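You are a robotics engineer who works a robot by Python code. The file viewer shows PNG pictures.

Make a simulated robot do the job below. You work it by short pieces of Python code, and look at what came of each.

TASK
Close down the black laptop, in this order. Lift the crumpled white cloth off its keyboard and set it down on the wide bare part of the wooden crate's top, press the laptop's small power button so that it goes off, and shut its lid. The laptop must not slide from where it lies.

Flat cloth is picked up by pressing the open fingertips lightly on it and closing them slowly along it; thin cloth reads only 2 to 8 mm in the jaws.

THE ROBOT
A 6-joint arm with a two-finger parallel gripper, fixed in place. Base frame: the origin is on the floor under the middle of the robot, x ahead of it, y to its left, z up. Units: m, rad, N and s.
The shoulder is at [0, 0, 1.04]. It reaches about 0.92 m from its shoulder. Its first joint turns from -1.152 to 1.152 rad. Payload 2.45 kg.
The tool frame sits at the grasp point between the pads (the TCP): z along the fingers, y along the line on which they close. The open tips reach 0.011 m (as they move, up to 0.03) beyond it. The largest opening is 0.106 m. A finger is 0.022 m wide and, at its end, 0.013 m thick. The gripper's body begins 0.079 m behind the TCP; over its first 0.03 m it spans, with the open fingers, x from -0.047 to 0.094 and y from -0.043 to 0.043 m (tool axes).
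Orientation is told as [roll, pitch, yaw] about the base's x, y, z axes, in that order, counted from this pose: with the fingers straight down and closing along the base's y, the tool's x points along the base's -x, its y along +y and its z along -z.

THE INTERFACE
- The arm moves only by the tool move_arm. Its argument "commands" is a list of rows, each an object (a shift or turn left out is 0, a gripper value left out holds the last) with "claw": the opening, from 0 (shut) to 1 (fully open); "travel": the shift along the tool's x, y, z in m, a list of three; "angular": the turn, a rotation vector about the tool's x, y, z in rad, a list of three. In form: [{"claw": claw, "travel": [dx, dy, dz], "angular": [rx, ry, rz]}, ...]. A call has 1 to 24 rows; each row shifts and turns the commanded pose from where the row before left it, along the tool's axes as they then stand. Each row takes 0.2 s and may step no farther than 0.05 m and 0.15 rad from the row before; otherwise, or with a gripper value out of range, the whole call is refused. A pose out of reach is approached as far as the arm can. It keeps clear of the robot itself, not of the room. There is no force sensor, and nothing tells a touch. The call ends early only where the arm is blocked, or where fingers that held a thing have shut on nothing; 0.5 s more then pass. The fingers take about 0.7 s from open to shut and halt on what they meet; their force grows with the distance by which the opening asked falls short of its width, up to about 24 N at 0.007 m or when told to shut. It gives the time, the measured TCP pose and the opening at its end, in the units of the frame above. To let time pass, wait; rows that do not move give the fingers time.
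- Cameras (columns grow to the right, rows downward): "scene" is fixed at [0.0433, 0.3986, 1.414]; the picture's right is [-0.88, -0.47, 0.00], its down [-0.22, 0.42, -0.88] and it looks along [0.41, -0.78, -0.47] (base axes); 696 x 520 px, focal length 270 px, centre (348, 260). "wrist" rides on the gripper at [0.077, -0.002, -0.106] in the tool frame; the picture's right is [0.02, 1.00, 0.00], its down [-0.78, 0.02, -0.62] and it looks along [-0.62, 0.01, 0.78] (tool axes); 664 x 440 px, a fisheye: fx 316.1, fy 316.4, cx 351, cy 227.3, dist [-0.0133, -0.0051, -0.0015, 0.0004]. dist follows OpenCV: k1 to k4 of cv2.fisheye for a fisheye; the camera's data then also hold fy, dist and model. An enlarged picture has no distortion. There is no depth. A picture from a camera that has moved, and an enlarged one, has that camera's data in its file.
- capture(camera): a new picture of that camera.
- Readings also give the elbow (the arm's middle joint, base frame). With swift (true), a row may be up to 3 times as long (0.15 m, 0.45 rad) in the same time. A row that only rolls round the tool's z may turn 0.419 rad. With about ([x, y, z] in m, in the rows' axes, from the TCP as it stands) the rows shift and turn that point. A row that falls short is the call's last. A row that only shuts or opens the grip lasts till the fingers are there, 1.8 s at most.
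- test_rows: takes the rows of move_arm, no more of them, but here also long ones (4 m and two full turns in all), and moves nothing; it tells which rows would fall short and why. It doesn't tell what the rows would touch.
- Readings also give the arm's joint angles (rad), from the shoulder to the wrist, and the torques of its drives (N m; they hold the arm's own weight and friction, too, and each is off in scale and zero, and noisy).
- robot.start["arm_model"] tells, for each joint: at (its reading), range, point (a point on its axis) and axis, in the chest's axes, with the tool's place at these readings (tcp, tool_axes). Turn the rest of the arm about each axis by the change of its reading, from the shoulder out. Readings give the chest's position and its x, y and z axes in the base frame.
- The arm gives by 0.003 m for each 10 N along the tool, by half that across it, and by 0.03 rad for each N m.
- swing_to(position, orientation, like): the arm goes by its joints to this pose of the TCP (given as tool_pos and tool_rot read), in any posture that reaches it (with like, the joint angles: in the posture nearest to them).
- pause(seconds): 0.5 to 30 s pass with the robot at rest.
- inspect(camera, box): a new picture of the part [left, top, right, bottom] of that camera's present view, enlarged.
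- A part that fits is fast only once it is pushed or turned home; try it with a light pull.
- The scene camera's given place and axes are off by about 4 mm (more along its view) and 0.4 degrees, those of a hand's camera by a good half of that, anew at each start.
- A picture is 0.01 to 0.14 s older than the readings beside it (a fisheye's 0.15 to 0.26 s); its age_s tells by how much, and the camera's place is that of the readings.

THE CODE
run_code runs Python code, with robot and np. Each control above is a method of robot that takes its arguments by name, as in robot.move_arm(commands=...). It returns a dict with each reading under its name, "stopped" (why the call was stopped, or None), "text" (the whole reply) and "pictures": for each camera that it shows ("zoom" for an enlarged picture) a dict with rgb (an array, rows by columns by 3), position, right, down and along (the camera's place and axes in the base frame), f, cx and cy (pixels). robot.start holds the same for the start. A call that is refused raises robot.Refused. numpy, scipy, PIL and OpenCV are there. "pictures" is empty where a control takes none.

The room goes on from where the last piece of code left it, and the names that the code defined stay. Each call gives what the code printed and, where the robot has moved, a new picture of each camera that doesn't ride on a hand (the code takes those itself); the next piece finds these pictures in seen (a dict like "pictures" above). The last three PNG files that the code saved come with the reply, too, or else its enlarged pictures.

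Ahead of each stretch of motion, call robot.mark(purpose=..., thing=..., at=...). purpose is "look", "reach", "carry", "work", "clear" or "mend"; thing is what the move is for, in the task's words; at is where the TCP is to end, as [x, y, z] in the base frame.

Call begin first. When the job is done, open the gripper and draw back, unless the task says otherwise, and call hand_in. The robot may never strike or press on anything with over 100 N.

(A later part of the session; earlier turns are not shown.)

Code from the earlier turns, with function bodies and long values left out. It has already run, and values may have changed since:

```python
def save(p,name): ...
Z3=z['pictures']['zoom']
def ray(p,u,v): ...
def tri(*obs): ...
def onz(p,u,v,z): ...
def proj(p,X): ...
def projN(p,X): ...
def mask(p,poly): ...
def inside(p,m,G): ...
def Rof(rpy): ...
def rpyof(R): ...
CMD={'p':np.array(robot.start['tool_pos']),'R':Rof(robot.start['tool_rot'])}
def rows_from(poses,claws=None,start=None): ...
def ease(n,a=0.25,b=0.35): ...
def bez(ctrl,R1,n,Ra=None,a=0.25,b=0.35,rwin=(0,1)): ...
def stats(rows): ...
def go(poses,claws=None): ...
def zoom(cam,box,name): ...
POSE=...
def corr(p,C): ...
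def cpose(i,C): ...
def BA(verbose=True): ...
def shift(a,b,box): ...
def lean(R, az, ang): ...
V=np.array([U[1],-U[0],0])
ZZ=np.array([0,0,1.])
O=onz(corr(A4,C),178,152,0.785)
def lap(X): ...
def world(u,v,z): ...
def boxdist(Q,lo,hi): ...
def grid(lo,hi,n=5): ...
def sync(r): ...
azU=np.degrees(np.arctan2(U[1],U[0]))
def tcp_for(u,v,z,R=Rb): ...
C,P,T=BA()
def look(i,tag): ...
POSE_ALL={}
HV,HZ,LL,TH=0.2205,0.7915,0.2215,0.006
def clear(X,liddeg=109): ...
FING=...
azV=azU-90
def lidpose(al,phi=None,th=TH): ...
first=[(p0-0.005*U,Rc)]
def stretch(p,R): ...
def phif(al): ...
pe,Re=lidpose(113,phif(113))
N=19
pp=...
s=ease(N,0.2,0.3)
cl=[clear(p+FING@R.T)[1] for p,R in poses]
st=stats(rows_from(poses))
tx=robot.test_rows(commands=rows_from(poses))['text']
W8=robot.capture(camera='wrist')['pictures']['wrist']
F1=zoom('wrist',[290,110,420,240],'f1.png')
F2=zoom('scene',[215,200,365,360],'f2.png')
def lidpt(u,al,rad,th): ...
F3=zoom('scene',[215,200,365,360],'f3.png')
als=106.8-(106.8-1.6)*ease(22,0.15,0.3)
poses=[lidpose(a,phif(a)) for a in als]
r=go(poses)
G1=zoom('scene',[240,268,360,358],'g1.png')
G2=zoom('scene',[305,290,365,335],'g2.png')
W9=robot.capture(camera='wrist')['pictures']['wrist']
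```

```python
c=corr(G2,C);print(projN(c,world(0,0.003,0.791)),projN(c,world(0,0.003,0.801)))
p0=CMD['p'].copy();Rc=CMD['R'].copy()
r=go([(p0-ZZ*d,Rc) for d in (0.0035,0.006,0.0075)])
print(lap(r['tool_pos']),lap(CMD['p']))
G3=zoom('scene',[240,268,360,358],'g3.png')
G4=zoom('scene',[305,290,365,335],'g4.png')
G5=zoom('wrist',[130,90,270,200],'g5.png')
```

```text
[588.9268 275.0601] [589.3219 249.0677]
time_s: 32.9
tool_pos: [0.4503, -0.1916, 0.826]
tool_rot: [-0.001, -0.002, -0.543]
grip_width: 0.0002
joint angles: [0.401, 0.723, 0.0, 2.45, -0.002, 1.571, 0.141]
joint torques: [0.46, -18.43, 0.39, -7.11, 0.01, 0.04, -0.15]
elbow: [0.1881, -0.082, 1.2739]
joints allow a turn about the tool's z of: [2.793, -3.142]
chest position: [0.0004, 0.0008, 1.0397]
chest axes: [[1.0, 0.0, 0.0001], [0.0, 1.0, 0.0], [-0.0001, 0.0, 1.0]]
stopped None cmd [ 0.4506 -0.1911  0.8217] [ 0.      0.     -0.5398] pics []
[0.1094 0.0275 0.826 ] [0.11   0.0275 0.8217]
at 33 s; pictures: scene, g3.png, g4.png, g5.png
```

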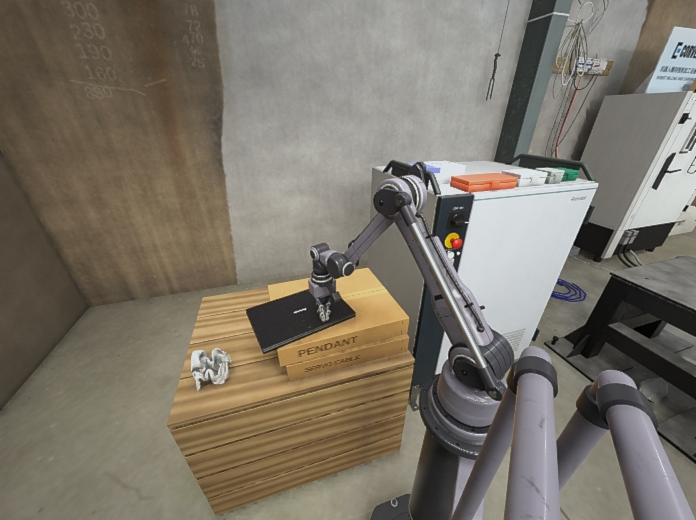

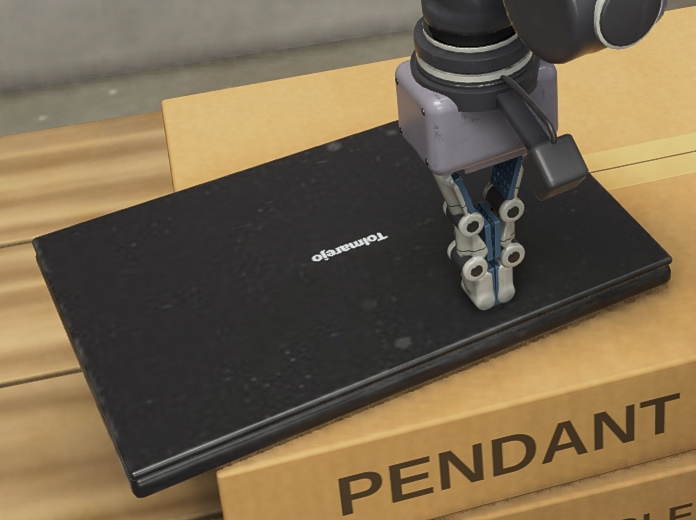

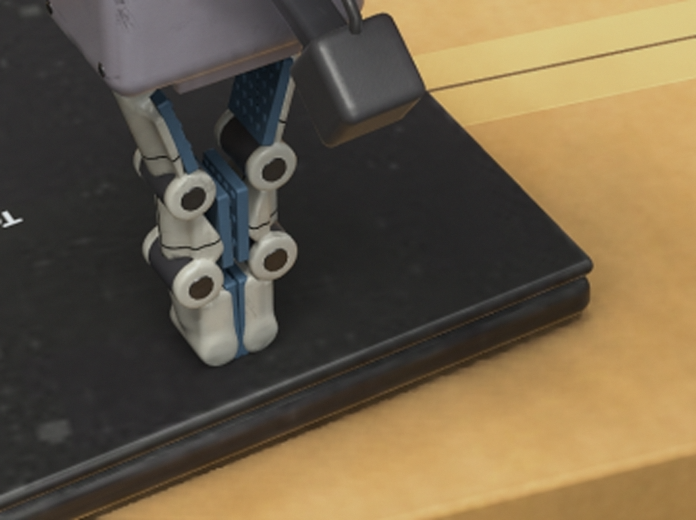

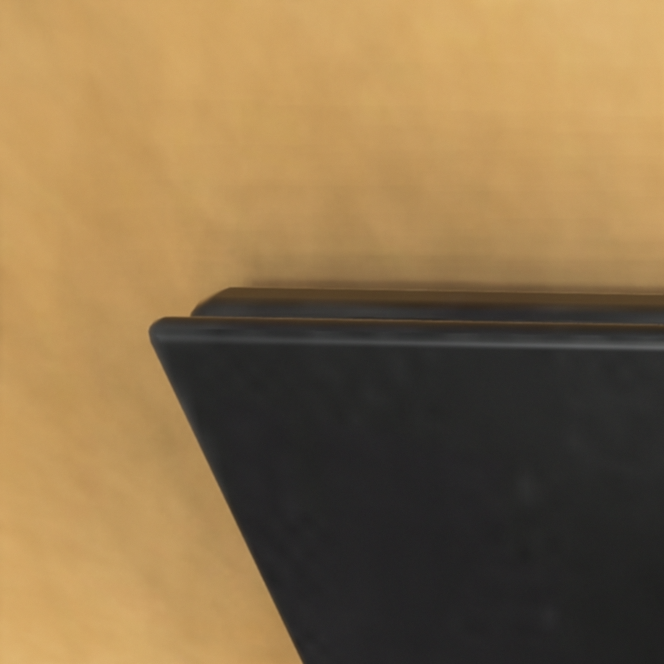

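```python
G3['id']='s';c=corr(G3,C)
def onv(p,u,v,vv):
    o,d=ray(p,u,v);return lap(o+d*(vv-(o-O)@V)/(d@V))
b,f=onv(c,34,239,0.2225),onv(c,133,473,0.0035)
print('lid top back',b,'front',f)
if abs(b[2]-f[2])<0.003:
    p0=CMD['p'].copy();p1=p0+0.16*ZZ-0.05*V
    robot.mark(purpose='clear',thing="laptop's lid",at=[float(x) for x in p1])
    r=go(bez([p0,p0+0.09*ZZ,p1],Rc,8,a=0.35,b=0.35),[0,0,0.2,0.45,0.7,0.9,1,1])
    H1=zoom('scene',[240,268,360,358],'h1.png')
    H2=zoom('scene',[305,290,365,335],'h2.png')
    H3=zoom('scene',[150,220,450,450],'h3.png')
    print('lid corner after release',shift(G4,H2,(520,230,620,330)),'base vs start',shift(Z3,H1,(125,484,175,510)),shift(Z3,H1,(630,274,690,305)),'carton',shift(Z3,H1,(340,400,680,510)))
```

```text
lid top back [0.3249 0.2225 0.7964] front [0.3257 0.0035 0.7964]
time_s: 35.0
tool_pos: [0.4087, -0.1663, 0.9836]
tool_rot: [-0.001, -0.003, -0.543]
grip_width: 0.1061
joint angles: [0.386, 0.271, 0.0, 2.044, -0.002, 1.569, 0.157]
joint torques: [0.58, -16.74, 0.26, -10.78, 0.01, 0.18, -0.2]
elbow: [0.0769, -0.0273, 1.3384]
joints allow a turn about the tool's z of: [2.793, -3.142]
chest position: [0.0005, 0.0008, 1.0397]
chest axes: [[1.0, 0.0, 0.0], [0.0, 1.0, 0.0], [0.0, 0.0, 1.0]]
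stopped None cmd [ 0.4077 -0.1654  0.9817] [ 0.      0.     -0.5398] pics []
lid corner after release (0.12, -1.79, 0.998) base vs start (-0.92, 0.52, 0.982) (0.1, 0.17, 0.987) carton (-0.06, 0.06, 0.995)
at 35 s; pictures: scene, h1.png, h2.png, h3.png
```

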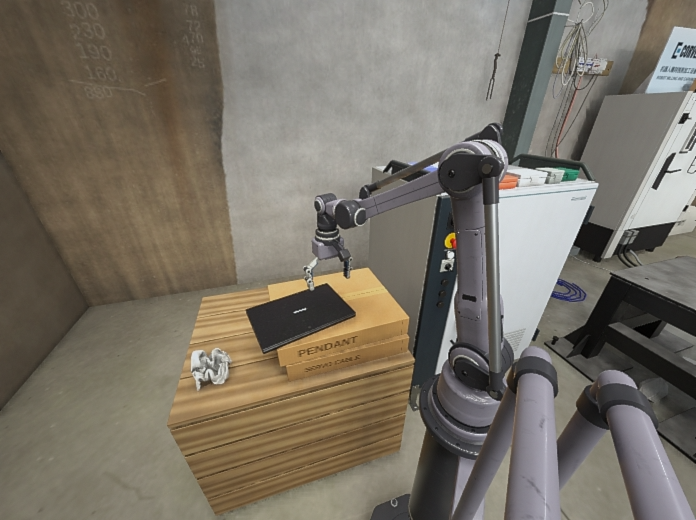

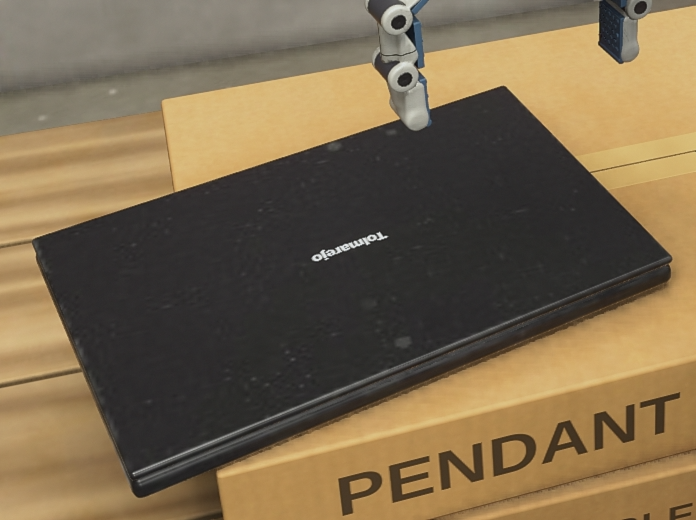

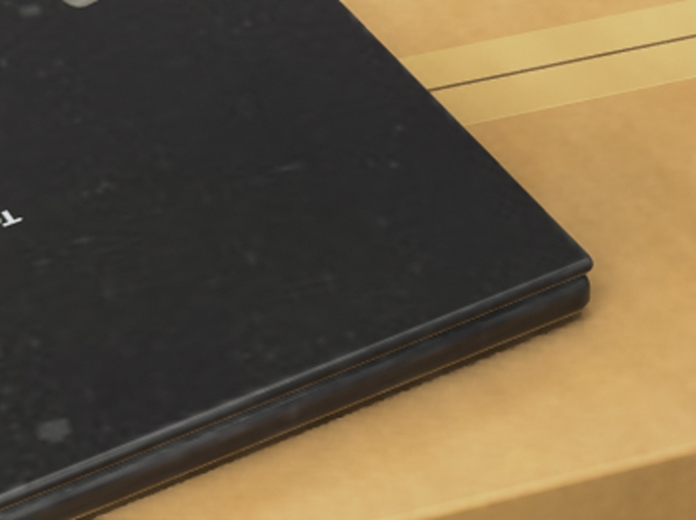

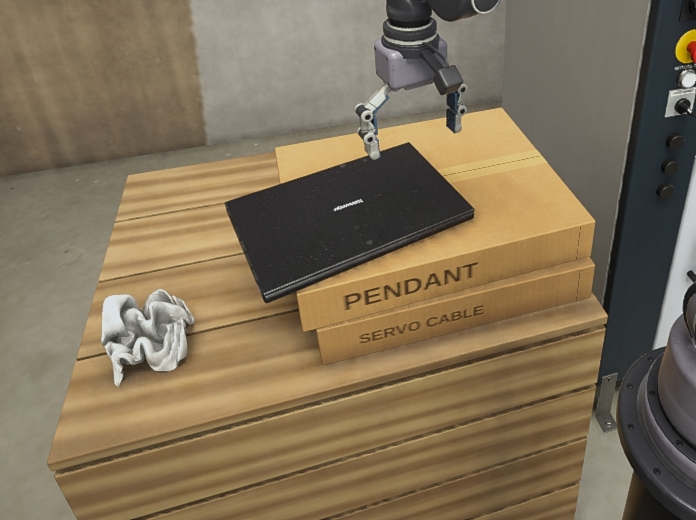

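Request:
hand_in()

```text
Handed in.
```

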